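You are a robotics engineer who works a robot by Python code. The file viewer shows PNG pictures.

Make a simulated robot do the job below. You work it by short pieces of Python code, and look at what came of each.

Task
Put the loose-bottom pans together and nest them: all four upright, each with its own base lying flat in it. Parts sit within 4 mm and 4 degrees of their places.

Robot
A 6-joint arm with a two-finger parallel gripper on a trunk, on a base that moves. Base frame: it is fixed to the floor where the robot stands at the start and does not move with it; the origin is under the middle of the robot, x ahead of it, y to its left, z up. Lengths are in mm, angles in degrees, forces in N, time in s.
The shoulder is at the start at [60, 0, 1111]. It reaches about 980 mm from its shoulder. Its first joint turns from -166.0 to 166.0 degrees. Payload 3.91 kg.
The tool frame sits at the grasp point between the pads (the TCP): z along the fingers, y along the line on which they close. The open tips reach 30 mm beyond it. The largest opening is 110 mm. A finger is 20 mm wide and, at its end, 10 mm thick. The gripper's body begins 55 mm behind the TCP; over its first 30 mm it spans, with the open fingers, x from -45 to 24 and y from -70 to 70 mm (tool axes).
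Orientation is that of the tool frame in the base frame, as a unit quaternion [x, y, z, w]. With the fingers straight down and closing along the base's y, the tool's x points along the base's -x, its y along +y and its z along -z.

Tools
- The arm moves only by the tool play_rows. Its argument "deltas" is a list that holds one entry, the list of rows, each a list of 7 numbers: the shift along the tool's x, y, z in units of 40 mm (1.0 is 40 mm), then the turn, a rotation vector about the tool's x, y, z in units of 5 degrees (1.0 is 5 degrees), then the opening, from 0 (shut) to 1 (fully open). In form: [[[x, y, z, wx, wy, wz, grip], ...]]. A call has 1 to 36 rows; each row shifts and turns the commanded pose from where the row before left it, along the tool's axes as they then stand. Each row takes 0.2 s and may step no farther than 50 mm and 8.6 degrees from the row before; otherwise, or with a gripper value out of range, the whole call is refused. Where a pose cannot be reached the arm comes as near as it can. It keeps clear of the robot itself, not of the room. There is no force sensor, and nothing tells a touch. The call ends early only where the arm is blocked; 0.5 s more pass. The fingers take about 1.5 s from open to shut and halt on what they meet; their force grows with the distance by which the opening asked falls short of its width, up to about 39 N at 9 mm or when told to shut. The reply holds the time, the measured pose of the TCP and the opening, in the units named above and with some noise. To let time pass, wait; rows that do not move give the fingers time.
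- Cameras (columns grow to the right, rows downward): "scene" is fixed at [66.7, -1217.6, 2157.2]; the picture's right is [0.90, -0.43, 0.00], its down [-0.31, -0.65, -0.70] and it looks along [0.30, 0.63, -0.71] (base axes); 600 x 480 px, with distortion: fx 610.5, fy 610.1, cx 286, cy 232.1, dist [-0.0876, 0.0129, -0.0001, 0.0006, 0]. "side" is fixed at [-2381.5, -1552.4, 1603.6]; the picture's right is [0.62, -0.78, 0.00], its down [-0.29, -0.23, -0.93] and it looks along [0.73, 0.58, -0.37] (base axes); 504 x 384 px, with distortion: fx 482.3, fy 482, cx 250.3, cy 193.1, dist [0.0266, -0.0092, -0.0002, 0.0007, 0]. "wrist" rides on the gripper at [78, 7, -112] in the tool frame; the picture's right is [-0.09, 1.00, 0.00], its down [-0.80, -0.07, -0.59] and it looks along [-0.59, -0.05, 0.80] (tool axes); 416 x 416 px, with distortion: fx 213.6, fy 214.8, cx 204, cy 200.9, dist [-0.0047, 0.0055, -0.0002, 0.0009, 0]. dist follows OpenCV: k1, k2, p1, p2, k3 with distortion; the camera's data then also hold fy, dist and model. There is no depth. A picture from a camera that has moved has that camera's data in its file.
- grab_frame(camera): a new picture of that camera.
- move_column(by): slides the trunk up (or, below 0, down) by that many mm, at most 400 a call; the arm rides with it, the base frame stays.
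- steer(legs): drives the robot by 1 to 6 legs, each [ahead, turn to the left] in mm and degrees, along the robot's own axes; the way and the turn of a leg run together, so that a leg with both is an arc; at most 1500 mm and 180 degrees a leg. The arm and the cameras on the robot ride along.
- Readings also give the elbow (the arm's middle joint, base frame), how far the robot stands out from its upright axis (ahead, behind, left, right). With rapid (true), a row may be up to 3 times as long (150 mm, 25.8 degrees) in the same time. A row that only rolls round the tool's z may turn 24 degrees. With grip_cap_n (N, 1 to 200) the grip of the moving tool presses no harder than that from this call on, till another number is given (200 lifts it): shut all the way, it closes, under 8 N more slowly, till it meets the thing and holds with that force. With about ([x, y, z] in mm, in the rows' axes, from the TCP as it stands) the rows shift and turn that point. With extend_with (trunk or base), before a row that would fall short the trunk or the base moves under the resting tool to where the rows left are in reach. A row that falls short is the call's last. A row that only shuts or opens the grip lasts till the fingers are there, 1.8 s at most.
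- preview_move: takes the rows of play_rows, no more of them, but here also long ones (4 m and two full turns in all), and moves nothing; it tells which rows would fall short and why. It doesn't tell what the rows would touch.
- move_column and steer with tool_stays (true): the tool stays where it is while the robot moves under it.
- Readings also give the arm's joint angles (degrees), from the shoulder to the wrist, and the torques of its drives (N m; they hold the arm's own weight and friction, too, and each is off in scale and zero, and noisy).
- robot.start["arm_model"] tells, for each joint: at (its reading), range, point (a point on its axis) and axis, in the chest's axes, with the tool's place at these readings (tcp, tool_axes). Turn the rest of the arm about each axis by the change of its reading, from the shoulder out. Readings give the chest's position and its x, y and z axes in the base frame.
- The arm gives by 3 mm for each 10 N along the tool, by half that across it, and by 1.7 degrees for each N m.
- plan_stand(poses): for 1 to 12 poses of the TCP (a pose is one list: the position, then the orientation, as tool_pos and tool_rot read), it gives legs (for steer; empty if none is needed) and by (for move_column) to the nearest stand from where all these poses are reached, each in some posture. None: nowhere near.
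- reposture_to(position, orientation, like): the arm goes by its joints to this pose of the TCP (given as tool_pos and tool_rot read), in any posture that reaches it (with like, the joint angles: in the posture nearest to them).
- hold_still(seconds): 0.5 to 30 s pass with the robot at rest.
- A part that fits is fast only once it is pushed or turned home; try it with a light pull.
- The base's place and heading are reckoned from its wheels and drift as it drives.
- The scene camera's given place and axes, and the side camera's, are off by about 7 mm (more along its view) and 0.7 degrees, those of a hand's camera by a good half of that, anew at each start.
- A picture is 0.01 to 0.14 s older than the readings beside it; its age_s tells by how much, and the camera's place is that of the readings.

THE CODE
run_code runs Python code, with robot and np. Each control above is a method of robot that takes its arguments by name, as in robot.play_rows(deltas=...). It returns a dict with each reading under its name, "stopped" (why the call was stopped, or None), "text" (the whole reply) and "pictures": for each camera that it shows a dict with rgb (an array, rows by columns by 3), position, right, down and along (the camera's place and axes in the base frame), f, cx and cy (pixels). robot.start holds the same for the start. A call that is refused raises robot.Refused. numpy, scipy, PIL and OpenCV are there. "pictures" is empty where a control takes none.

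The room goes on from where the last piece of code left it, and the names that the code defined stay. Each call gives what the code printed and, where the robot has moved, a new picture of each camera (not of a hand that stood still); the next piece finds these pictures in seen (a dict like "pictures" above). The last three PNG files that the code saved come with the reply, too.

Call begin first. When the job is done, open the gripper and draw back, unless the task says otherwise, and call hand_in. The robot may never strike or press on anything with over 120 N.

Request:
begin()

```text
The code runs in /workdir/runs/start0.
clock: 0.0
tool_pos: [156.0, -428.3, 1182.2]
tool_rot: [0.0, 1.0, 0.0, 0.001]
finger_gap: 109.9
joint angles: [77.3, 6.9, 0.0, 107.0, 0.0, 66.1, -77.3]
joint torques: [-0.23, -13.93, -0.29, -9.19, -0.13, 0.0, 0.02]
elbow: [81.2, -83.2, 1503.9]
trunk travel left (down, up): [-536.0, 74.0]
robot x, y, heading: [-0.5, 0.7, -0.1]
stands out: [260.0, 260.0, 263.0, 499.0]
chest position: [-0.9, -0.6, 1110.7]
chest axes: [[1.0, 0.0001, 0.0], [-0.0001, 1.0, 0.0], [0.0, 0.0, 1.0]]
at 0 s; pictures: scene, wrist, side
```

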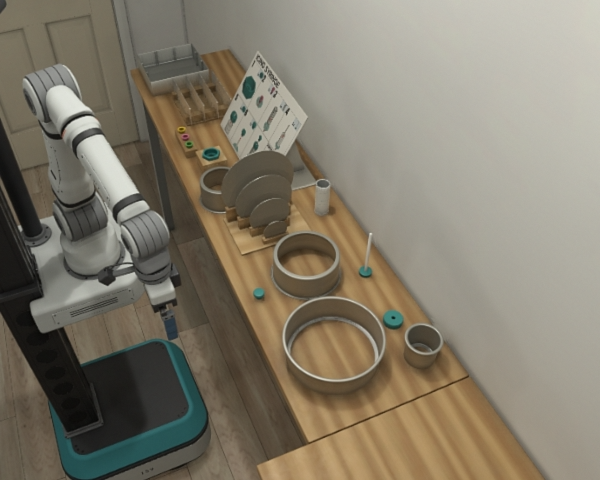

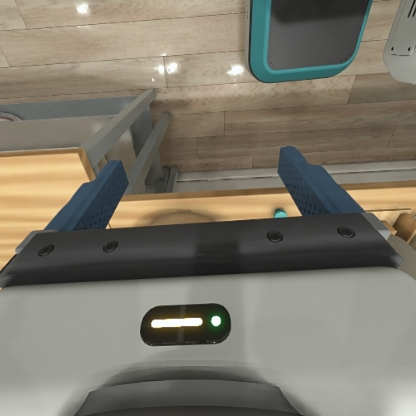

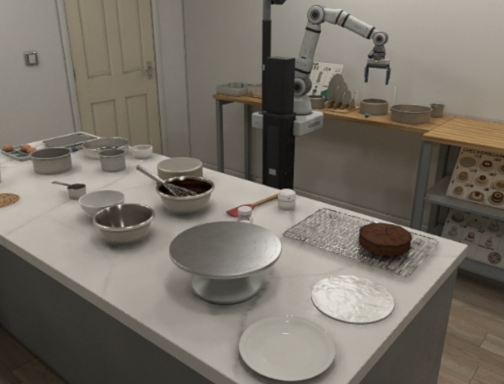

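```python
import cv2, json
from PIL import Image
print({k:v for k,v in robot.start.items() if k not in('pictures',)})
for k,p in robot.start['pictures'].items():
    print(k,{a:b for a,b in p.items() if a!='rgb'})
def save(img,name,crop=None,s=1):
    if crop: img=img[crop[1]:crop[3],crop[0]:crop[2]]
    if s!=1: img=cv2.resize(img,None,fx=s,fy=s,interpolation=cv2.INTER_CUBIC)
    Image.fromarray(img).save(name)
P=robot.start['pictures']
save(P['scene']['rgb'],'a.png',(170,130,470,420),4)
save(P['scene']['rgb'],'b.png',(120,30,340,270),4)
save(P['side']['rgb'],'c.png',(280,40,480,150),6)
```

```text
{'stopped': None, 'text': 'clock: 0.0\ntool_pos: [156.0, -428.3, 1182.2]\ntool_rot: [0.0, 1.0, 0.0, 0.001]\nfinger_gap: 109.9\njoint angles: [77.3, 6.9, 0.0, 107.0, 0.0, 66.1, -77.3]\njoint torques: [-0.23, -13.93, -0.29, -9.19, -0.13, 0.0, 0.02]\nelbow: [81.2, -83.2, 1503.9]\ntrunk travel left (down, up): [-536.0, 74.0]\nrobot x, y, heading: [-0.5, 0.7, -0.1]\nstands out: [260.0, 260.0, 263.0, 499.0]\nchest position: [-0.9, -0.6, 1110.7]\nchest axes: [[1.0, 0.0001, 0.0], [-0.0001, 1.0, 0.0], [0.0, 0.0, 1.0]]', 'clock': 0.0, 'tool_pos': [156.0, -428.3, 1182.2], 'tool_rot': [0.0, 1.0, 0.0, 0.001], 'finger_gap': 109.9, 'joint angles': [77.3, 6.9, 0.0, 107.0, 0.0, 66.1, -77.3], 'joint torques': [-0.23, -13.93, -0.29, -9.19, -0.13, 0.0, 0.02], 'elbow': [81.2, -83.2, 1503.9], 'trunk travel left (down, up)': [-536.0, 74.0], 'robot x, y, heading': [-0.5, 0.7, -0.1], 'stands out': [260.0, 260.0, 263.0, 499.0], 'chest position': [-0.9, -0.6, 1110.7], 'chest axes': [[1.0, 0.0001, 0.0], [-0.0001, 1.0, 0.0], [0.0, 0.0, 1.0]], 'arm_model': {'at': [77.32, 6.89, 0.0, 106.99, -0.02, 66.11, -77.3], 'range': [[-164.0, 164.0], [-84.0, 118.0], [0.0, 0.0], [2.0, 147.0], [-164.0, 164.0], [-115.0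, 115.0], [-172.0, 172.0]], 'point': [[60.0, 0.0, -159.8], [60.0, 0.0, 0.2], [63.2, -14.0, 119.3], [78.8, -83.4, 392.7], [105.9, -204.0, 379.4], [156.5, -428.4, 277.5], [156.4, -428.4, 207.5]], 'axis': [[0.0, 0.0, -1.0], [0.9756, 0.2196, 0.0], [0.0, 0.0, 0.0], [0.9756, 0.2196, 0.0], [0.2008, -0.8921, -0.4048], [0.9756, 0.2197, -0.0003], [-0.0003, -0.0002, -1.0]], 'slides': [False, False, False, False, False, False, False], 'tcp': [156.4, -428.5, 72.5], 'tool_axes': [[-1.0, 0.0001, 0.0003], [0.0001, 1.0, -0.0002], [-0.0003, -0.0002, -1.0]]}}
scene {'position': array([   66.7, -1217.6,  2157.2]), 'right': array([ 0.9036, -0.4284,  0.    ]), 'down': array([-0.306 , -0.6453, -0.7   ]), 'along': array([ 0.2999,  0.6325, -0.7142]), 'f': 610.5, 'cx': 286.0, 'cy': 232.1, 'fy': 610.1, 'dist': array([-0.0876,  0.0129, -0.0001,  0.0006,  0.    ]), 'model': 'radial', 'age_s': 0.118}
wrist {'position': array([  78.6, -422.7, 1294.8]), 'right': array([8.680e-02, 9.962e-01, 2.000e-04]), 'down': array([ 0.8019, -0.0699,  0.5934]), 'along': array([ 0.5912, -0.0513, -0.805 ]), 'f': 213.6, 'cx': 204.0, 'cy': 200.9, 'fy': 214.8, 'dist': array([-0.0047,  0.0055, -0.0002,  0.0009,  0.    ]), 'model': 'radial', 'age_s': 0.101}
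side {'position': array([-2381.5, -1552.4,  1603.6]), 'right': array([ 0.6201, -0.7845,  0.    ]), 'down': array([-0.2932, -0.2317, -0.9275]), 'along': array([ 0.7277,  0.5751, -0.3737]), 'f': 482.3, 'cx': 250.3, 'cy': 193.1, 'fy': 482.0, 'dist': array([ 0.0266, -0.0092, -0.0002,  0.0007,  0.    ]), 'model': 'radial', 'age_s': 0.098}
at 0 s; pictures: a.png, b.png, c.png
```

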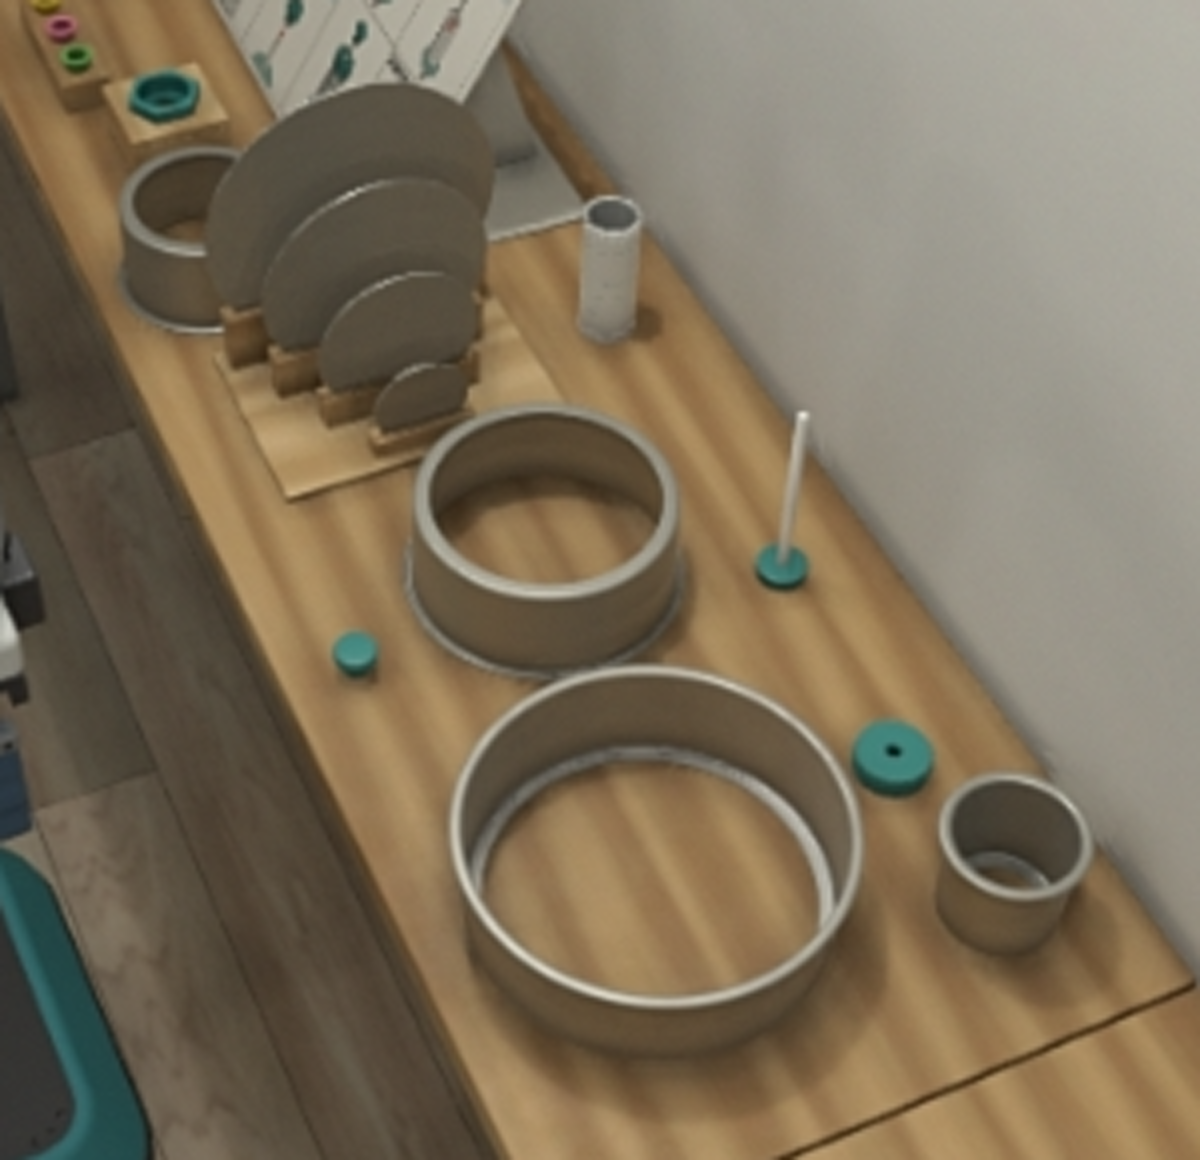

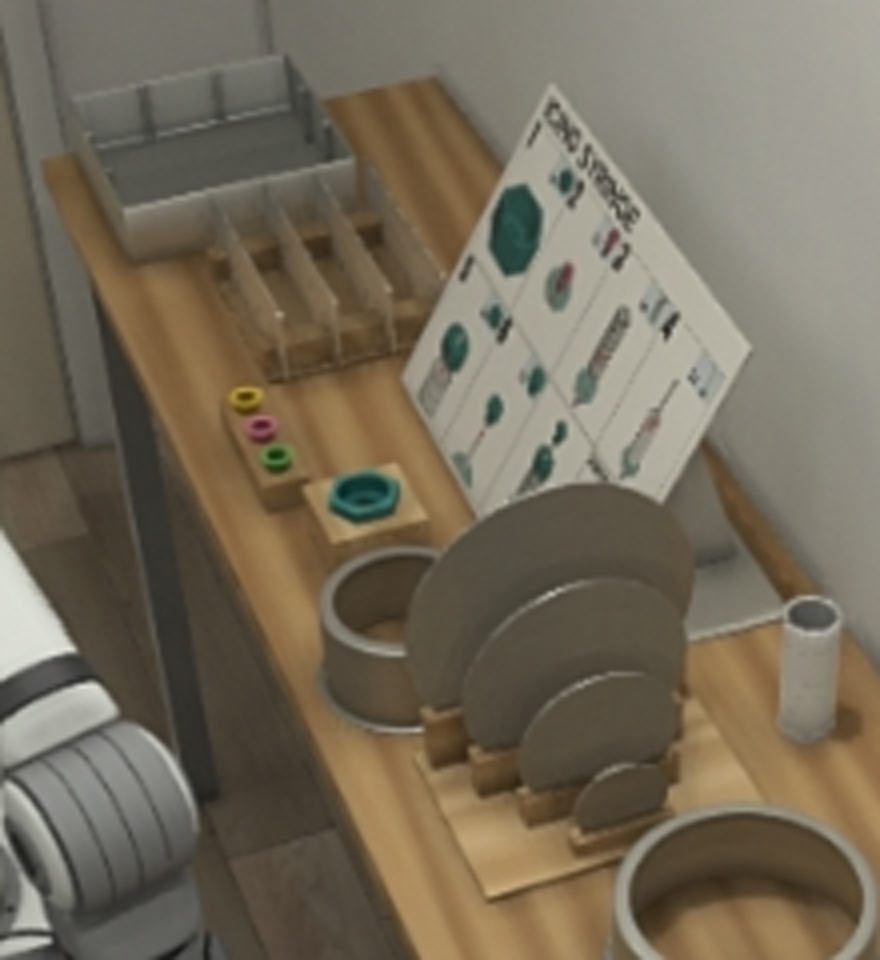

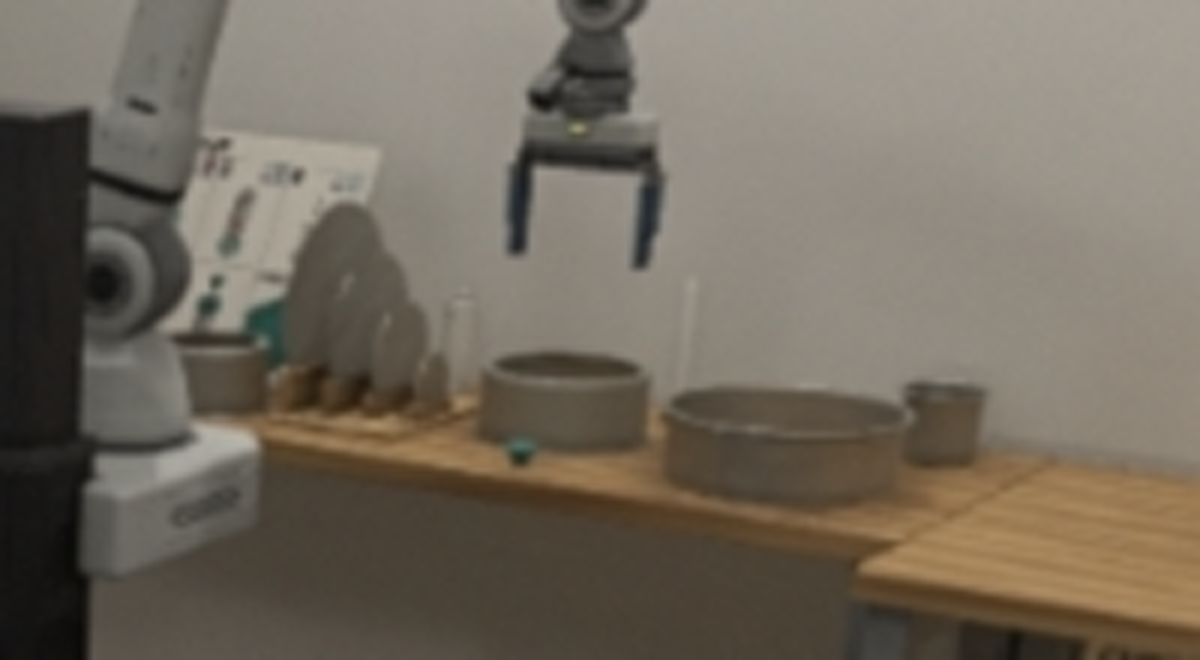

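```python
from scipy.spatial.transform import Rotation as Rot
from scipy.optimize import least_squares
np.set_printoptions(precision=2,suppress=True,linewidth=150)
def camR(c):
    M=np.array([c['right'],c['down'],c['along']],float)
    u,s,vt=np.linalg.svd(M); return u@vt
def Kof(c): return np.array([[c['f'],0,c['cx']],[0,c.get('fy',c['f']),c['cy']],[0,0,1.]])
def proj(c,X):
    X=np.atleast_2d(np.array(X,float))
    Y=(X-c['position'])@camR(c).T
    x=Y[:,0]/Y[:,2]; y=Y[:,1]/Y[:,2]
    k1,k2,p1,p2,k3=c['dist']; r2=x*x+y*y
    f=1+k1*r2+k2*r2*r2+k3*r2**3
    xd=x*f+2*p1*x*y+p2*(r2+2*x*x); yd=y*f+p1*(r2+2*y*y)+2*p2*x*y
    return np.c_[xd*c['f']+c['cx'],yd*c['fy']+c['cy']]
def ray(c,uv):
    uv=np.atleast_2d(np.array(uv,float))
    n=cv2.undistortPoints(uv.reshape(-1,1,2),Kof(c),np.array(c['dist'],float)).reshape(-1,2)
    d=np.c_[n,np.ones(len(n))]@camR(c)
    return d/np.linalg.norm(d,axis=1)[:,None]
def onz(c,uv,z):
    d=ray(c,uv); t=(z-c['position'][2])/d[:,2]
    return c['position']+d*t[:,None]
def tri(obs):
    A=np.zeros((3,3));b=np.zeros(3)
    for c,uv in obs:
        d=ray(c,uv)[0]; M=np.eye(3)-np.outer(d,d); A+=M;b+=M@c['position']
    X=np.linalg.solve(A,b)
    return X,[np.round(proj(c,X)[0]-uv,1) for c,uv in obs]
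sc=P['scene'];sd=P['side']
def A(u,v): return np.array([170+u/4-0.375,130+v/4-0.375])
def C(u,v): return np.array([280+u/6-0.42,40+v/6-0.42])
print('knob',tri([(sc,A(355,652)),(sd,C(520,447))]))
print('rod',tri([(sc,A(803,413)),(sd,C(692,277))]))
print('small rim',tri([(sc,A(1015,835)),(sd,C(945,386))]))
print('big rim',tri([(sc,A(655,830)),(sd,C(788,408))]))
print('mid top',tri([(sc,A(547,500)),(sd,C(566,365))]))
print('barrel top',tri([(sc,A(612,212)),(sd,C(460,292))]))
print('table corner',tri([(sc,A(1195,985)),(sd,C(1050,460))]))
print('t2 corner',tri([(sc,np.array([258,465.])),(sd,C(858,570))]))
```

```text
knob (array([ 425.56, -274.64,  922.55]), [array([-3. , -4.4]), array([1.8, 1.3])])
rod (array([ 716.71, -323.55, 1064.07]), [array([-3.5, -5. ]), array([2. , 1.4])])
small rim (array([ 696.6 , -613.17,  987.32]), [array([-3.6, -4.5]), array([2. , 0.9])])
big rim (array([ 512.33, -518.13,  982.64]), [array([-3. , -4.2]), array([1.8, 1. ])])
mid top (array([ 572.95, -253.06,  981.37]), [array([-3.5, -5.1]), array([2. , 1.5])])
barrel top (array([ 726.93,  -47.45, 1014.93]), [array([-3.5, -5.3]), array([2. , 1.7])])
table corner (array([ 774.04, -708.49,  909.5 ]), [array([-4.1, -4.8]), array([2.3, 0.8])])
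t2 corner (array([ 242.87, -695.89,  903.26]), [array([-2.3, -3.4]), array([1.4, 0.7])])
at 0 s; pictures: none, as the robot has not moved
```

```python
import time
S={'r':robot.start,'grip':1.0}
def pose(r=None):
    r=r or S['r']; return np.array(r['tool_pos'],float),Rot.from_quat(r['tool_rot']).as_matrix()
def mkR(z,y=None,x=None):
    z=np.array(z,float);z/=np.linalg.norm(z)
    if y is not None:
        y=np.array(y,float);y=y-z*(y@z);y/=np.linalg.norm(y);x=np.cross(y,z)
    else:
        x=np.array(x,float);x=x-z*(x@z);x/=np.linalg.norm(x);y=np.cross(z,x)
    return np.c_[x,y,z]
def Rz(a): return Rot.from_euler('z',a,degrees=True).as_matrix()
def Rx(a): return Rot.from_euler('x',a,degrees=True).as_matrix()
def Ry(a): return Rot.from_euler('y',a,degrees=True).as_matrix()
RD=mkR([0,0,-1],y=[0,1,0])
def rows_between(p0,R0,p1,R1,g,step=35,ang=7,smooth=False):
    rv=Rot.from_matrix(R0.T@R1).as_rotvec()
    n=max(1,int(np.ceil(max(np.linalg.norm(p1-p0)/step,np.degrees(np.linalg.norm(rv))/ang))))
    rows=[];R=R0
    for i in range(n):
        d=R.T@(p1-p0)/n
        rows.append([*(d/40),*(np.degrees(rv)/n/5),g])
        R=R@Rot.from_rotvec(rv/n).as_matrix()
    return [[float(a) for a in r] for r in rows]
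AM=robot.start['arm_model']
def fk(q,full=False):
    # chest frame
    R=np.eye(3);t=np.zeros(3);pts=[]
    for i in range(7):
        ax=np.array(AM['axis'][i]);p=np.array(AM['point'][i])
        pts.append(R@p+t)
        if np.linalg.norm(ax)<.5: continue
        Ri=Rot.from_rotvec(ax/np.linalg.norm(ax)*np.radians(q[i]-AM['at'][i])).as_matrix()
        t=R@(p-Ri@p)+t;R=R@Ri
    tp=R@np.array(AM['tcp'])+t;TR=R@np.array(AM['tool_axes']).T
    return (tp,TR,np.array(pts)) if full else (tp,TR)
print(fk(robot.start['joint angles']))
print(fk([0]*7,True))
p,R=pose()
rows=rows_between(p,R,np.array([450,-500,1250.]),RD,1)
pv=robot.preview_move(deltas=[rows]);print(pv)
```

```text
(array([ 156.61, -428.44,   72.36]), array([[-1., -0., -0.],
       [-0.,  1.,  0.],
       [ 0.,  0., -1.]]))
(array([ 59.97,  -0.09, 975.13]), array([[ 1., -0.,  0.],
       [ 0.,  1., -0.],
       [-0.,  0.,  1.]]), array([[  60.  ,    0.  , -159.8 ],
       [  60.  ,    0.  ,    0.2 ],
       [  59.97,    0.05,  120.16],
       [  97.79,    0.03,  400.12],
       [  59.91,   -0.02,  518.53],
       [  59.97,    0.07,  770.13],
       [  60.  ,   -0.01,  840.13]]))
{'stopped': None, 'text': 'every row is in reach', 'every row is in reach': '', 'pictures': {}}
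at 0 s; pictures: scene, wrist, side
```

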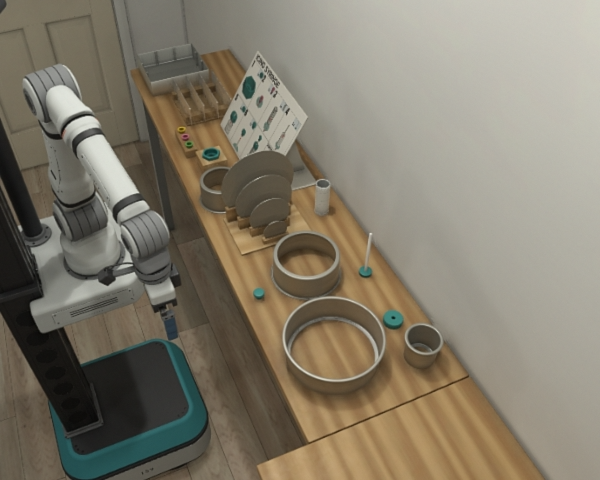

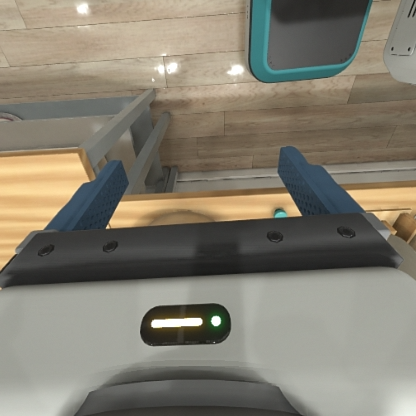

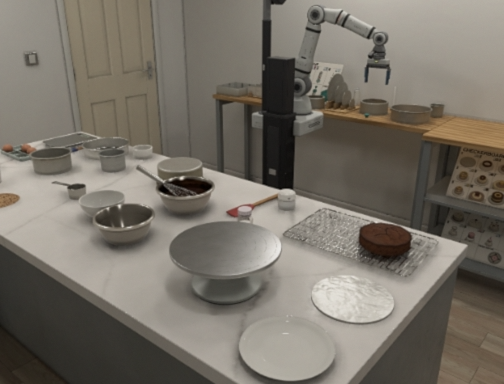

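```python
import pickle
S['cp'],S['cR']=pose()
def upd(r):
    S['r']=r
    return r
def show(r=None):
    r=r or S['r'];p,R=pose(r)
    e=np.degrees(Rot.from_matrix(R@S['cR'].T).as_rotvec())
    print('t',r['clock'],'pos',p,'err',p-S['cp'],'rerr',e,'gap',r['finger_gap'],'q',r['joint angles'],'stop',r['stopped'])
def play(rows,**kw):
    for i in range(0,len(rows),36):
        r=upd(robot.play_rows(deltas=[rows[i:i+36]],**kw))
        if r['stopped']:
            print('STOPPED',r['text']); S['cp'],S['cR']=pose(); raise RuntimeError('stopped')
    return r
def path_rows(wps,g,step,ang):
    rows=[];p,R=S['cp'],S['cR']
    for p1,R1 in wps:
        p1=p if p1 is None else np.array(p1,float);R1=R if R1 is None else R1
        rows+=rows_between(p,R,p1,R1,g,step,ang);p,R=p1,R1
    return rows,p,R
def go(p1=None,R1=None,g=None,step=35,ang=7,quiet=False,wps=None,check=True,**kw):
    if g is not None: S['grip']=g
    rows,p,R=path_rows(wps or [(p1,R1)],S['grip'],step,ang)
    if check and 1<len(rows)<=36:
        pv=robot.preview_move(deltas=[rows])
        if 'every row is in reach' not in pv['text']:
            print(pv['text']); raise RuntimeError('preview')
    S['cp'],S['cR']=p,R
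    r=play(rows,**kw)
    if not quiet: show()
    return r
SH={}
def snap(name,cam='wrist'):
    r=robot.grab_frame(camera=cam)
    c=dict(r['pictures'][cam])
    rr=r if 'tool_pos' in r else S['r']
    c['tp'],c['tR']=pose(rr);c['gap']=rr['finger_gap']
    SH[name]=c
    return c
go([520,-500,1200],RD)
r=robot.grab_frame(camera='wrist');print(r['text'])
c=snap('s0');save(c['rgb'],'a.png',s=2)
```

```text
t 2.7 pos [ 520.8 -500.  1201.8] err [0.8 0.  1.8] rerr [0.   0.11 0.  ] gap 109.9 q [47.3, 45.2, 0.0, 44.3, -0.1, 90.7, -47.3] stop None
taken
at 3 s; pictures: scene, wrist, side, a.png
```

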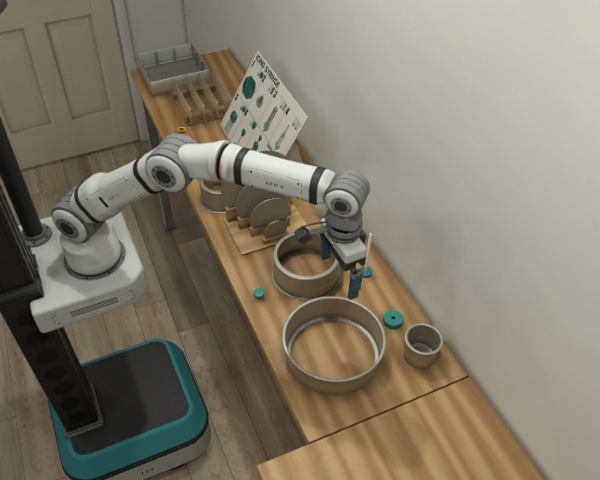

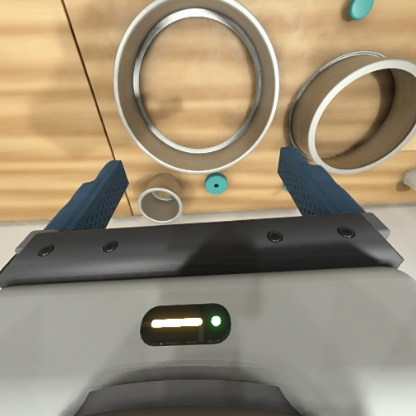

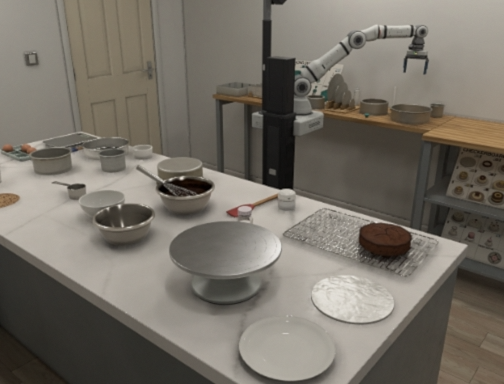

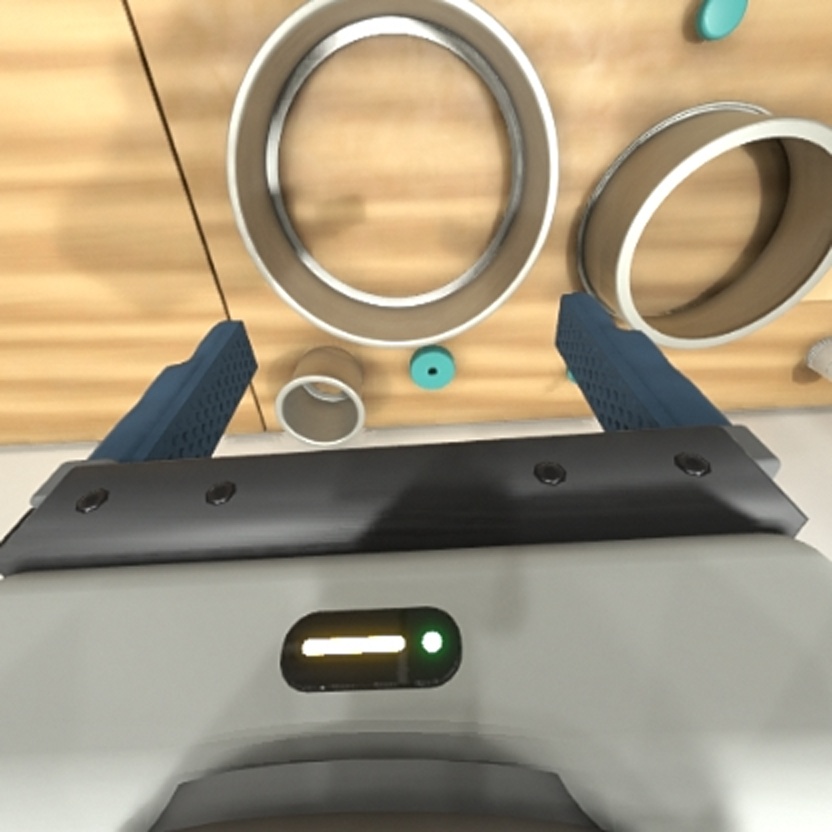

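```python
views=[('s1',[600,-480,1170],0),('s2',[540,-470,1180],-80),('s3',[520,-480,1180],-160),('s4',[540,-300,1200],-160),('s5',[570,-270,1200],-80),('s6',[580,-280,1200],0),('s7',[540,-400,1180],80)]
for n,p,a in views:
    go(p,Rz(a)@RD,ang=8); snap(n)
def mont(names,name='a.png',cols=3,s=1.5,h=260):
    ims=[cv2.resize(SH[n]['rgb'][:h],None,fx=s,fy=s,interpolation=cv2.INTER_CUBIC) if isinstance(n,str) else n for n in names]
    while len(ims)%cols: ims.append(np.zeros_like(ims[0]))
    Image.fromarray(np.vstack([np.hstack(ims[i:i+cols]) for i in range(0,len(ims),cols)])).save(name)
mont(['s0','s1','s2','s3'],'a.png',2,2)
mont(['s4','s5','s6','s7'],'b.png',2,2)
```

```text
t 3.8 pos [ 601.2 -479.3 1168.8] err [ 1.2  0.7 -1.2] rerr [0. 0. 0.] gap 109.9 q [41.5, 59.1, 0.0, 22.6, -0.1, 98.3, -41.5] stop None
t 6.4 pos [ 541.6 -469.1 1180.1] err [1.6 0.9 0.1] rerr [-0.09  0.07 -0.18] gap 109.9 q [44.3, 42.9, 0.0, 51.8, -0.1, 85.3, 35.9] stop None
t 9.1 pos [ 520.  -480.2 1180.2] err [ 0.  -0.2  0.2] rerr [ 0.23  0.04 -0.3 ] gap 109.9 q [46.3, 41.7, 0.0, 53.9, 0.1, 84.6, 114.0] stop None
t 10.7 pos [ 539.6 -300.5 1199.5] err [-0.4 -0.5 -0.5] rerr [-0.13  0.09 -0.08] gap 109.9 q [32.0, 24.2, 0.0, 80.3, -0.1, 75.5, 128.1] stop None
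t 13.4 pos [ 569.9 -270.  1200.2] err [-0.1  0.   0.2] rerr [-0.19  0.31 -0.02] gap 109.9 q [27.7, 26.1, 0.0, 77.3, -0.3, 76.9, 52.3] stop None
t 16.1 pos [ 582.  -280.6 1200.2] err [ 2.  -0.6  0.2] rerr [0.11 0.   0.23] gap 109.9 q [28.3, 28.1, 0.0, 74.0, 0.1, 77.9, -28.5] stop None
t 18.7 pos [ 541.4 -401.1 1180.6] err [ 1.4 -1.1  0.6] rerr [ 0.09  0.07 -0.14] gap 109.9 q [39.8, 34.2, 0.0, 67.0, -0.1, 79.0, -119.8] stop None
at 19 s; pictures: scene, wrist, side, a.png, b.png
```

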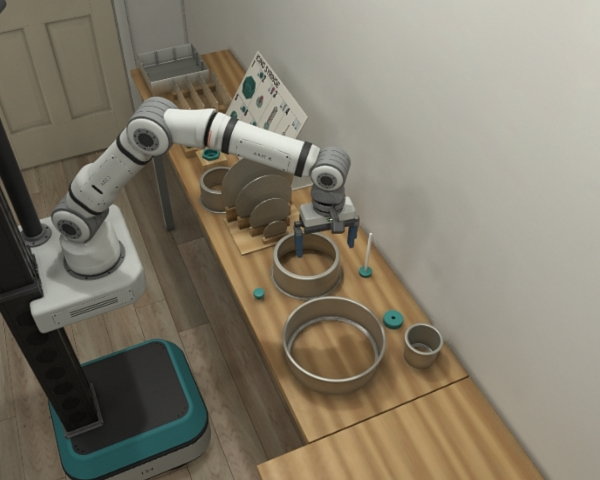

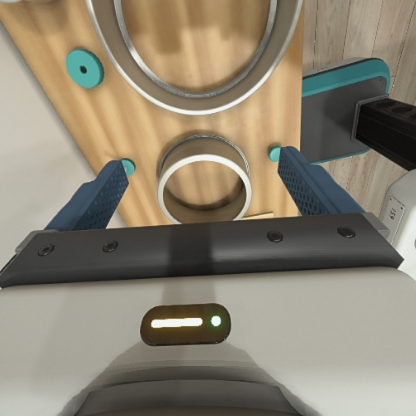

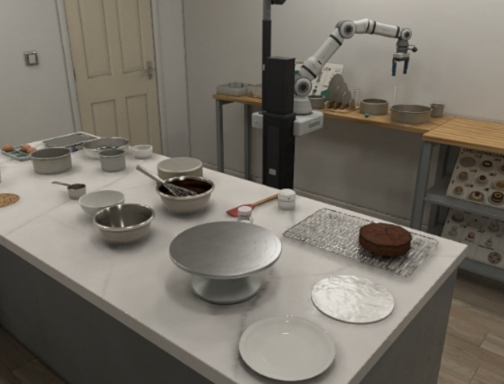

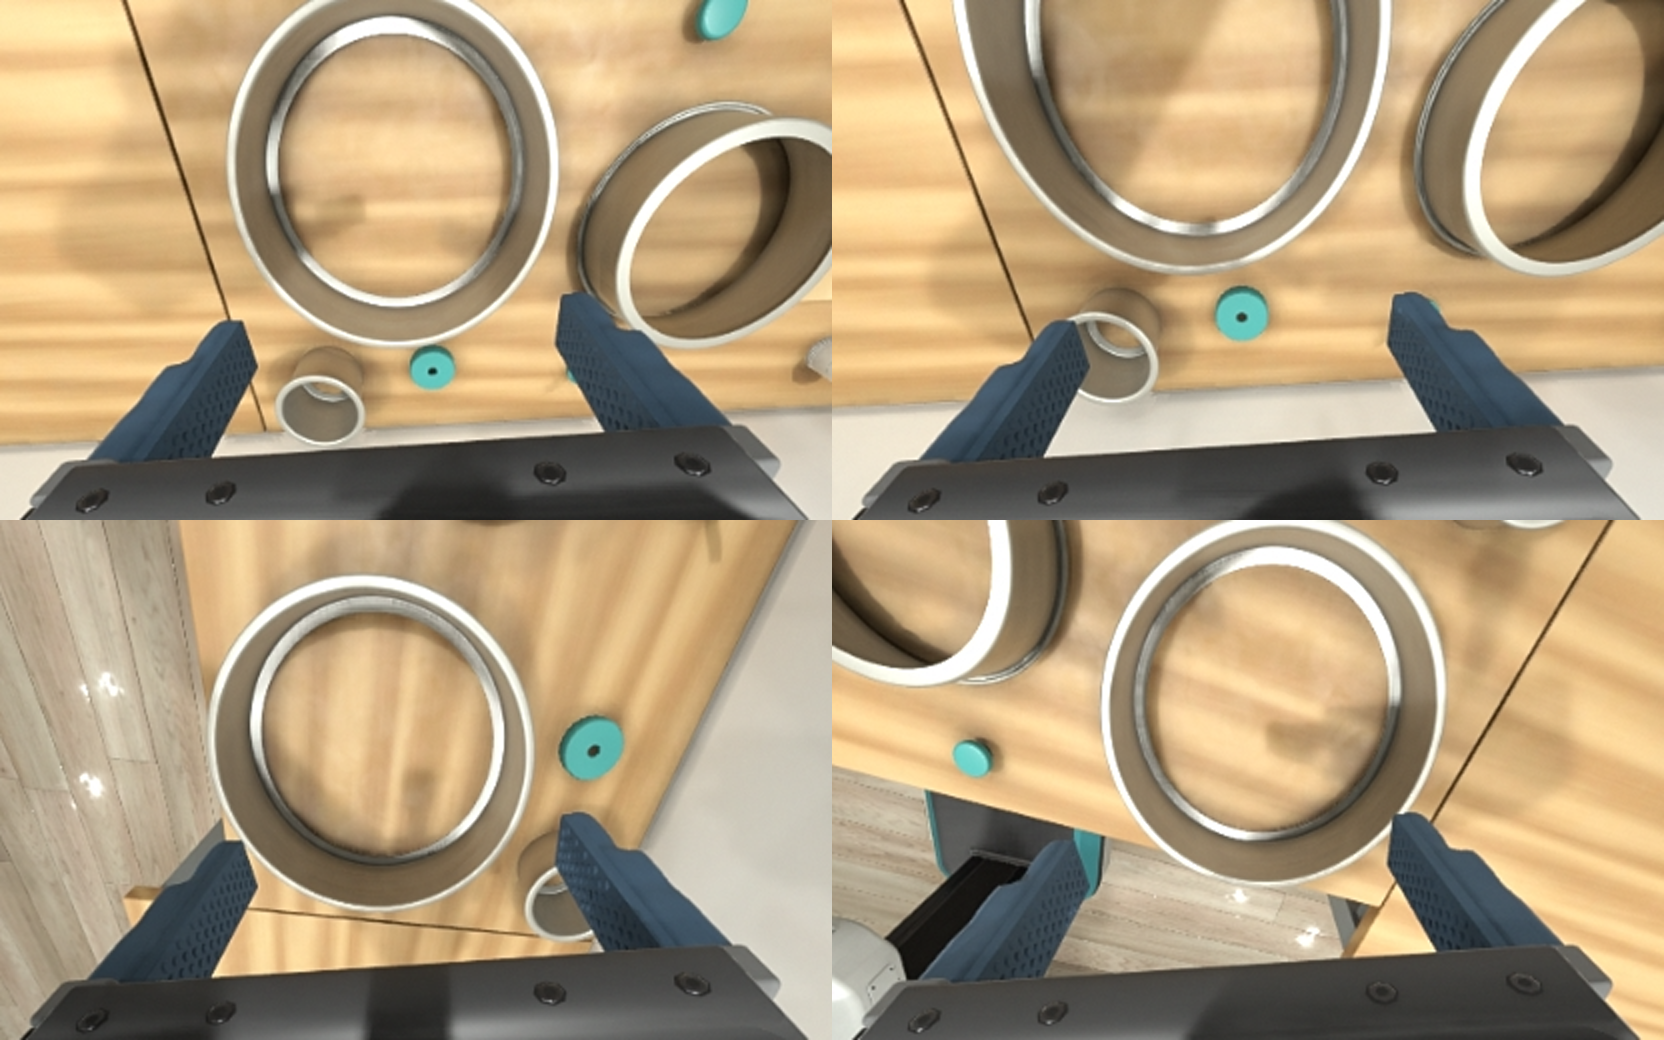

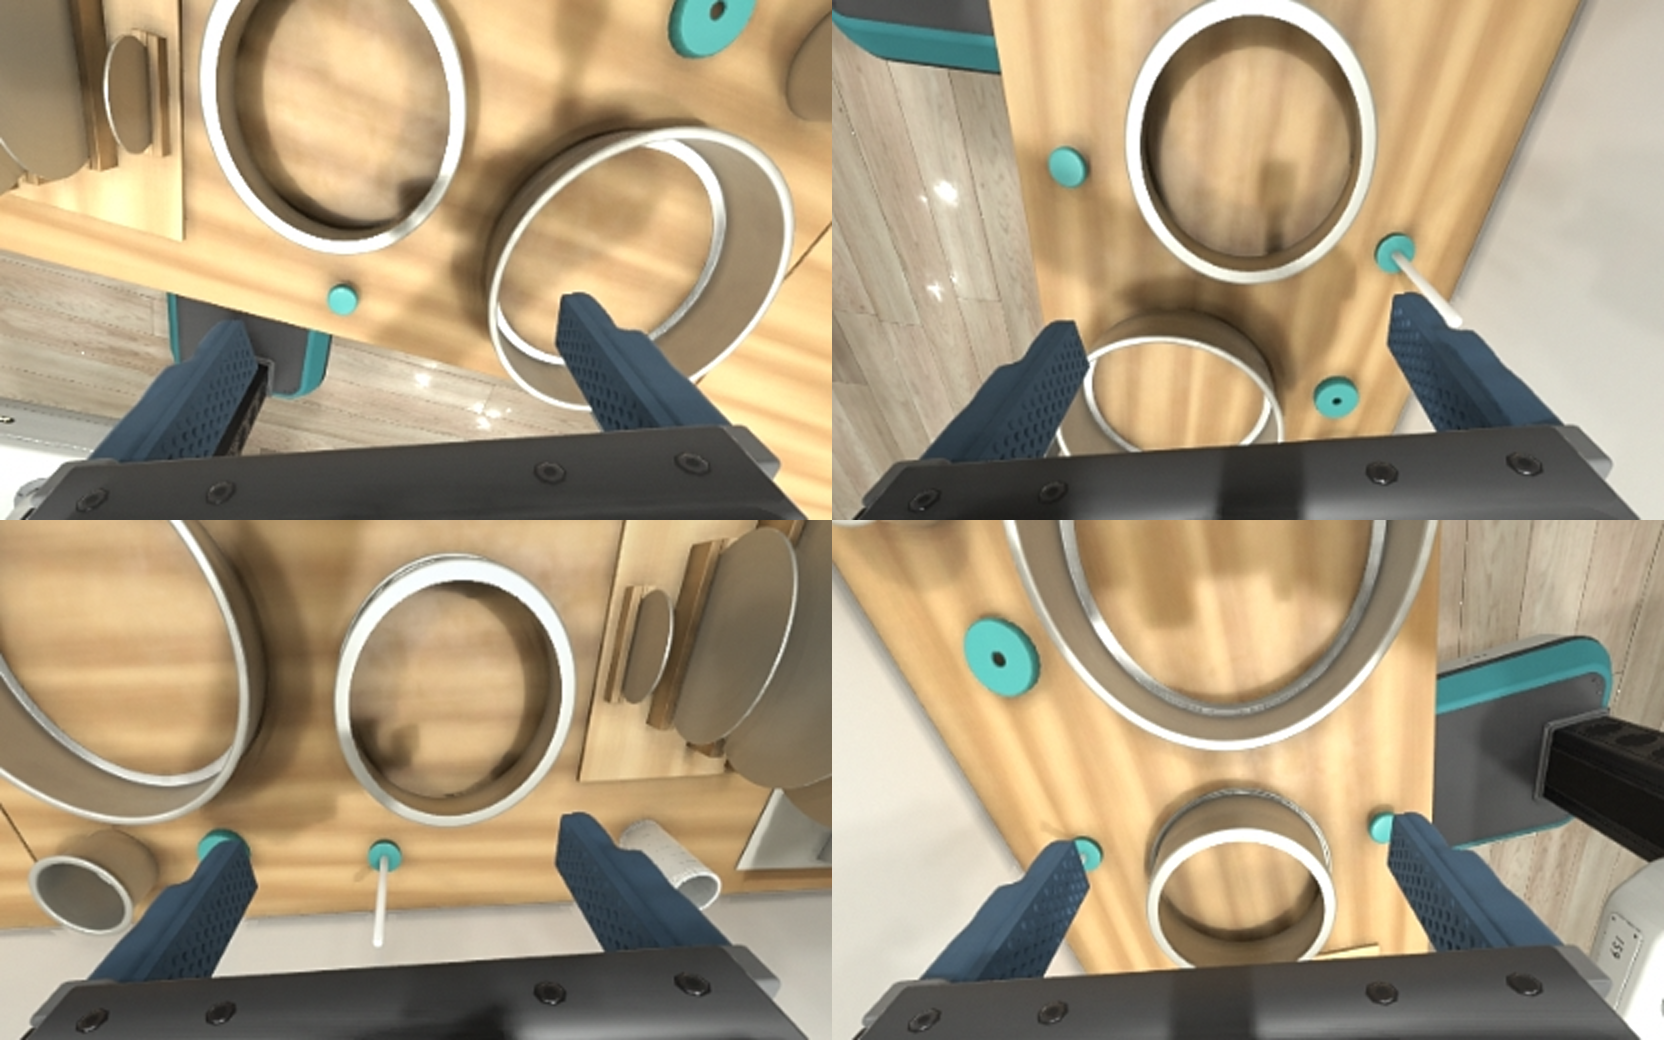

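```python
from scipy.ndimage import map_coordinates, gaussian_filter
def M2(u,v,i): # montage px to image px
    return np.array([(u-832*(i%2))/2-.25,(v-520*(i//2))/2-.25])
hole={'s0':M2(432,371,0),'s1':M2(1241,317,1),'s2':M2(594,750,2),'s4':M2(717,10,0),'s5':M2(1337,401,1),'s7':M2(998,659,3)}
# refine by dark centroid
for n,uv in hole.items():
    im=SH[n]['rgb'][:,:,1].astype(float)
    for it in range(2):
        u0,v0=np.round(uv).astype(int);r=5
        ys,xs=np.mgrid[max(0,v0-r):v0+r+1,u0-r:u0+r+1];w=np.clip(np.percentile(im[ys,xs],70)-30-im[ys,xs],0,None)
        uv=np.array([(w*xs).sum(),(w*ys).sum()])/w.sum()
    hole[n]=uv
print(tri([(SH[n],uv) for n,uv in hole.items()]))
knob={'s3':M2(971,758,3),'s4':M2(342,300,0),'s5':M2(1067,167,1)}
print(tri([(SH[n],uv) for n,uv in knob.items()]))
c=SH['s0']; print(c['tR'].T@(c['position']-c['tp']), camR(c)@c['tR'])
c=SH['s3']; print(c['tR'].T@(c['position']-c['tp']), camR(c)@c['tR'])
def circfit(c,uvs,z):
    X=onz(c,uvs,z)[:,:2];A_=np.c_[2*X,np.ones(len(X))];s=np.linalg.lstsq(A_,(X**2).sum(1),rcond=None)[0]
    return s[:2],np.sqrt(s[2]+s[:2]@s[:2])
for z in (970,980,990):
    print(z,circfit(SH['s2'],[M2(*a,2) for a in [(208,735),(360,575),(533,750),(380,911)]],z),circfit(SH['s3'],[M2(*a,3) for a in [(1102,710),(1275,520),(1446,700),(1260,884)]],z))
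    print(z,circfit(SH['s5'],[M2(*a,1) for a in [(1142,140),(1250,15),(1362,135),(1255,270)]],z),circfit(SH['s6'],[M2(*a,2) for a in [(349,705),(460,580),(562,680),(445,813)]],z))
for z in (900,910):
    print(z,circfit(SH['s2'],[M2(*a,2) for a in [(263,725),(370,612),(492,735),(385,856)]],z),circfit(SH['s3'],[M2(*a,3) for a in [(1147,700),(1275,563),(1389,690),(1265,831)]],z))
```

```text
(array([ 711.91, -489.03,  886.58]), [array([ 0.3, -0.1]), array([0.1, 2.7]), array([0.4, 3.5]), array([-1. ,  4.9]), array([ 2.2, -1.2]), array([5.7, 1.1])])
(array([ 429.15, -259.15,  906.47]), [array([0.4, 2. ]), array([-0.4,  1.9]), array([ 4.3, -0.4])])
[  78.72    6.4  -112.34] [[-0.09  1.    0.  ]
 [-0.8  -0.07 -0.59]
 [-0.59 -0.05  0.81]]
[  78.62    7.72 -110.68] [[-0.09  1.   -0.  ]
 [-0.8  -0.07 -0.6 ]
 [-0.59 -0.05  0.8 ]]
970 (array([ 514.7 , -498.89]), np.float64(119.29877176887312)) (array([ 525.5 , -502.05]), np.float64(117.99234617791258))
970 (array([ 574.46, -235.23]), np.float64(76.57673954908755)) (array([ 568.8 , -243.95]), np.float64(76.32621573771779))
980 (array([ 515.31, -495.52]), np.float64(115.58345654717023)) (array([ 527.72, -500.79]), np.float64(114.31542669589865))
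980 (array([ 574.19, -233.95]), np.float64(74.33306127340715)) (array([ 566.87, -244.8 ]), np.float64(74.08725370375363))
990 (array([ 515.92, -492.15]), np.float64(111.86814132547075)) (array([ 529.94, -499.52]), np.float64(110.63850721387833))
990 (array([ 573.91, -232.68]), np.float64(72.08938299772477)) (array([ 564.93, -245.66]), np.float64(71.84829166979111))
900 (array([ 515.02, -498.45]), np.float64(100.31369622175849)) (array([ 527.03, -501.29]), np.float64(100.64650539023143))
910 (array([ 515.51, -495.7 ]), np.float64(97.74878453109814)) (array([ 528.81, -500.27]), np.float64(98.07176746774171))
at 19 s; pictures: none, as the robot has not moved
```

```python
CAL=np.zeros(6)
def cc(c,cal=None):
    cal=CAL if cal is None else cal
    R=camR(c); d=dict(c)
    d['position']=np.array(c['position'])+R.T@cal[:3]
    R2=Rot.from_rotvec(np.radians(cal[3:6])).as_matrix()@R
    d['right'],d['down'],d['along']=R2
    return d
rodb={'s5':M2(1395,253,1),'s6':M2(385,856,2)}
PTS=[hole,knob]
def circ(cen,r,n=(0,0,1),N=120,a=None):
    n=np.array(n,float);n/=np.linalg.norm(n)
    u=np.array([1.,0,0]) if abs(n[0])<.9 else np.array([0,1.,0])
    u=u-n*(u@n);u/=np.linalg.norm(u);v=np.cross(n,u)
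    a=np.linspace(0,2*np.pi,N,endpoint=False) if a is None else a
    return np.array(cen)+r*(np.outer(np.cos(a),u)+np.outer(np.sin(a),v))
man=[('s2',0,[M2(*a,2) for a in [(208,735),(360,575),(533,750),(380,911)]]),('s3',0,[M2(*a,3) for a in [(1102,710),(1275,520),(1446,700),(1260,884)]]),
('s0',0,[M2(*a,0) for a in [(227,165),(559,160),(395,347)]]),('s7',0,[M2(*a,3) for a in [(1222,750)]]),('s1',0,[M2(*a,1) for a in [(1195,274)]]),
('s2',1,[M2(*a,2) for a in [(263,725),(370,612),(492,735),(385,856)]]),('s3',1,[M2(*a,3) for a in [(1147,700),(1275,563),(1389,690),(1265,831)]]),
('s0',1,[M2(*a,0) for a in [(279,165),(511,160),(395,297),(392,34)]]),
('s5',2,[M2(*a,1) for a in [(1142,140),(1250,15),(1362,135),(1255,270)]]),('s6',2,[M2(*a,2) for a in [(349,705),(460,580),(562,680),(445,813)]]),
('s4',2,[M2(*a,0) for a in [(216,80),(450,100),(345,240)]]),('s7',2,[M2(*a,3) for a in [(1160,905),(1240,841),(1322,900)]])]
def res(x):
    cal=x[:6];out=list(cal[:3]/5*.7)+list(cal[3:]/.5*.7)
    for k,d in enumerate(PTS):
        for n,uv in d.items(): out+=list(proj(cc(SH[n],cal),x[6+3*k:9+3*k])[0]-uv)
    C_=x[12:].reshape(-1,4)
    for n,k,uvs in man:
        c=cc(SH[n],cal);X=onz(c,uvs,C_[k,2]);out+=list((np.linalg.norm(X[:,:2]-C_[k,:2],axis=1)-C_[k,3])*.6)
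    return np.array(out)
x0=np.r_[np.zeros(6),712,-489,910,429,-259,915,520,-500,975,118,520,-500,900,100,570,-240,975,75]
s=least_squares(res,x0);print(s.x[:6],s.x[6:12],s.x[12:].reshape(-1,4),np.std(s.fun),s.fun)
```

```text
[ 0.64  3.79  2.88  0.31 -0.48 -0.17] [ 706.96 -484.52  906.08  427.94 -266.36  908.32] [[ 518.81 -507.47  965.28  121.21]
 [ 519.87 -507.96  891.54  103.  ]
 [ 578.44 -241.21  965.25   77.46]] 0.6009401716510762 [ 0.09  0.53  0.4   0.43 -0.68 -0.24  0.55 -0.42  0.01  1.2   0.51 -0.34  0.38  0.72  0.18 -0.94  0.21 -0.71 -0.08 -0.04  0.38  0.27  0.13 -0.27
 -0.2   0.46  0.02 -0.09 -0.33 -1.79  0.53 -1.29  1.    0.63  0.88  0.93 -0.73 -0.4   0.36 -0.58 -0.22 -0.23  0.01  0.13  0.17 -0.08 -0.04  0.57
  0.3  -0.27 -0.4   0.29  0.83 -0.04  0.75  1.21 -1.26  0.09  0.49 -0.23 -0.18  0.01 -1.29]
at 19 s; pictures: none, as the robot has not moved
```

```python
CAL=s.x[:6].copy()
def gmask(gap):
    m=np.ones((416,416),np.uint8)
    cv2.fillPoly(m,[np.array([[0,232],[60,226],[370,207],[416,215],[416,416],[0,416]])],0)
    c0=SH['s0'];c=cc(c0)
    for sg in(-1,1):
        pts=np.array([[x,sg*y,z] for x in(-13,13) for y,z in((gap/2-2,33),(gap/2+12,33),(gap/2-2,-55),(gap/2+24,-55),(gap/2+19,0))])
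        uv=proj(c,pts@c0['tR'].T+c0['tp'])
        cv2.fillConvexPoly(m,cv2.convexHull(np.round(uv).astype(np.int32)),0)
    return cv2.erode(m,np.ones((3,3),np.uint8))
def chan(img,mode):
    f=img.astype(float)
    if mode=='rb': g=f[:,:,0]-f[:,:,2]
    elif mode=='b': g=f[:,:,2]
    else: g=f.mean(2)
    return gaussian_filter(g,.6)
def edges(c0,X,mode,pol,w=3,thr=6,mask=True,corr=True):
    # X ordered 3d curve points (ccw circle); pol=+1: value rises going outward
    c=cc(c0) if corr else c0;uv=proj(c,X);g=chan(c0['rgb'],mode)
    t=np.gradient(uv,axis=0);t/=np.linalg.norm(t,axis=1)[:,None];n=np.c_[t[:,1],-t[:,0]]
    cen=proj(c,X.mean(0))[0]
    if np.sum(np.sign(((uv-cen)*n).sum(1)))<0:n=-n
    H,W=g.shape;m=gmask(c0['gap']) if mask else np.ones((H,W))
    ts=np.arange(-w-.5,w+.51,.25);out=[]
    front=(X-c['position'])@c['along']>20
    for p,nn,f in zip(uv,n,front):
        q=p+ts[:,None]*nn
        if not f or q.min()<1 or q[:,0].max()>W-2 or q[:,1].max()>H-2: continue
        if m[q[:,1].astype(int),q[:,0].astype(int)].min()==0: continue
        v=map_coordinates(g,[q[:,1],q[:,0]],order=3,prefilter=False);d=np.gradient(v,ts)
        d=d*pol if pol else abs(d)
        i=np.argmax(d)
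        if i in(0,len(d)-1) or d[i]<thr: continue
        den=d[i-1]-2*d[i]+d[i+1];o=.5*(d[i-1]-d[i+1])/den if den else 0
        out.append(p+(ts[i]+.25*o)*nn)
    return np.array(out).reshape(-1,2)
def overlay(c0,curves=[],pts=[],s=2,corr=True,h=260):
    c=cc(c0) if corr else c0
    im=cv2.resize(c0['rgb'][:h],None,fx=s,fy=s,interpolation=cv2.INTER_CUBIC).copy()
    for X in curves:
        X=np.atleast_2d(X);X=X[(X-c['position'])@c['along']>20]
        if not len(X): continue
        for p in (proj(c,X)+.5)*s-.5:
            if np.abs(p).max()<5000: cv2.circle(im,tuple(np.round(p).astype(int)),1,(255,0,0),-1)
    for E in pts:
        for p in (np.atleast_2d(E)+.5)*s-.5:
            if len(p): cv2.circle(im,tuple(np.round(p).astype(int)),1,(0,0,255),-1)
    return im
def cres(c,E,cen,r,n=(0,0,1)):
    # pixel distance of edge points from the projected circle
    n=np.array(n,float);n/=np.linalg.norm(n);d=ray(c,E);t=((cen-c['position'])@n)/(d@n)
    X=c['position']+d*t[:,None]-cen;rho=np.linalg.norm(X,axis=1);u=X/rho[:,None]
    Q=cen+u*r;T=np.cross(n,u);a=proj(c,Q);tt=proj(c,Q+T*.5)-a;tt/=np.linalg.norm(tt,axis=1)[:,None]
    return (E-a)[:,0]*tt[:,1]-(E-a)[:,1]*tt[:,0]
Cs=np.array([[518.8,-507.5,965.3,121.2],[519.9,-508,891.5,103],[578.4,-241.2,965.3,77.5],[578.4,-241.2,965.3,87]])
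spec=[('b',-1),('rb',1),('b',1),('b',-1)]
names=['s%d'%i for i in range(8)]
xp=s.x[6:12].copy()
for it in range(3):
    obs=[(n,k,edges(SH[n],circ(Cs[k,:3],Cs[k,3]),*spec[k],w=3 if it==0 else 2)) for n in names for k in range(4)]
    obs=[o for o in obs if len(o[2])>5]
    def res(x):
        cal=x[:6];out=[cal[:3]/4,cal[3:]/.4];C_=x[12:28].reshape(-1,4);dn=x[28:].reshape(-1,6)
        out+=[(dn[:,:3]/.3).ravel(),(dn[:,3:]/.06).ravel()]
        cams={n:cc(SH[n],cal+dn[i]) for i,n in enumerate(names)}
        for k,d in enumerate(PTS):
            for n,uv in d.items(): out.append((proj(cams[n],x[6+3*k:9+3*k])[0]-uv)*(2 if k==0 else 1))
        for n,k,E in obs: out.append(cres(cams[n],E,C_[k,:3],C_[k,3])*1.0)
        return np.concatenate(out)
    s=least_squares(res,np.r_[CAL,xp,Cs.ravel(),np.zeros(48)],loss='soft_l1',f_scale=.5)
    CAL=s.x[:6].copy();xp=s.x[6:12];Cs=s.x[12:28].reshape(-1,4)
    print(CAL,xp,Cs,np.median(abs(s.fun)),len(s.fun))
print(s.x[28:].reshape(-1,6))
mont([overlay(SH[n],[],[o[2] for o in obs if o[0]==n]) for n in ['s0','s3','s4','s6']],'a.png',2)
```

```text
[ 2.63  7.18  1.83 -0.05 -0.19 -0.19] [ 707.38 -485.65  905.97  427.84 -264.95  909.42] [[ 518.93 -507.39  965.65  121.94]
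 [ 519.53 -503.88  962.89  118.58]
 [ 578.61 -241.31  967.54   78.24]
 [ 578.4  -241.57  966.23   88.01]] 0.1062121803476548 1855
[ 2.59  6.82  1.95 -0.02 -0.2  -0.2 ] [ 707.22 -485.62  905.98  427.86 -264.99  909.29] [[ 518.92 -507.37  965.51  121.91]
 [ 519.17 -507.58  965.08  122.74]
 [ 578.58 -241.36  967.45   78.19]
 [ 578.41 -241.63  966.05   88.  ]] 0.10819087761063245 2096
[ 2.51  6.77  1.91 -0.   -0.19 -0.22] [ 707.02 -485.61  906.01  427.78 -264.92  909.37] [[ 518.74 -507.35  965.49  121.96]
 [ 519.03 -507.7   965.34  122.88]
 [ 578.51 -241.33  967.53   78.19]
 [ 578.34 -241.59  966.13   87.99]] 0.10832493197808013 2388
[[ 0.28 -0.54  1.88 -0.08 -0.02 -0.05]
 [-0.06  0.15  0.75  0.23  0.17 -0.  ]
 [-0.03  0.05  0.05  0.01 -0.    0.  ]
 [-0.11 -0.04 -0.11 -0.02  0.01  0.04]
 [-0.04  0.38 -0.09  0.05 -0.01 -0.01]
 [ 0.04 -0.55  0.06 -0.12 -0.03  0.01]
 [-0.12  0.25 -0.1   0.09  0.09  0.04]
 [ 1.02 -0.11 -0.65 -0.03 -0.04 -0.1 ]]
at 19 s; pictures: a.png
```

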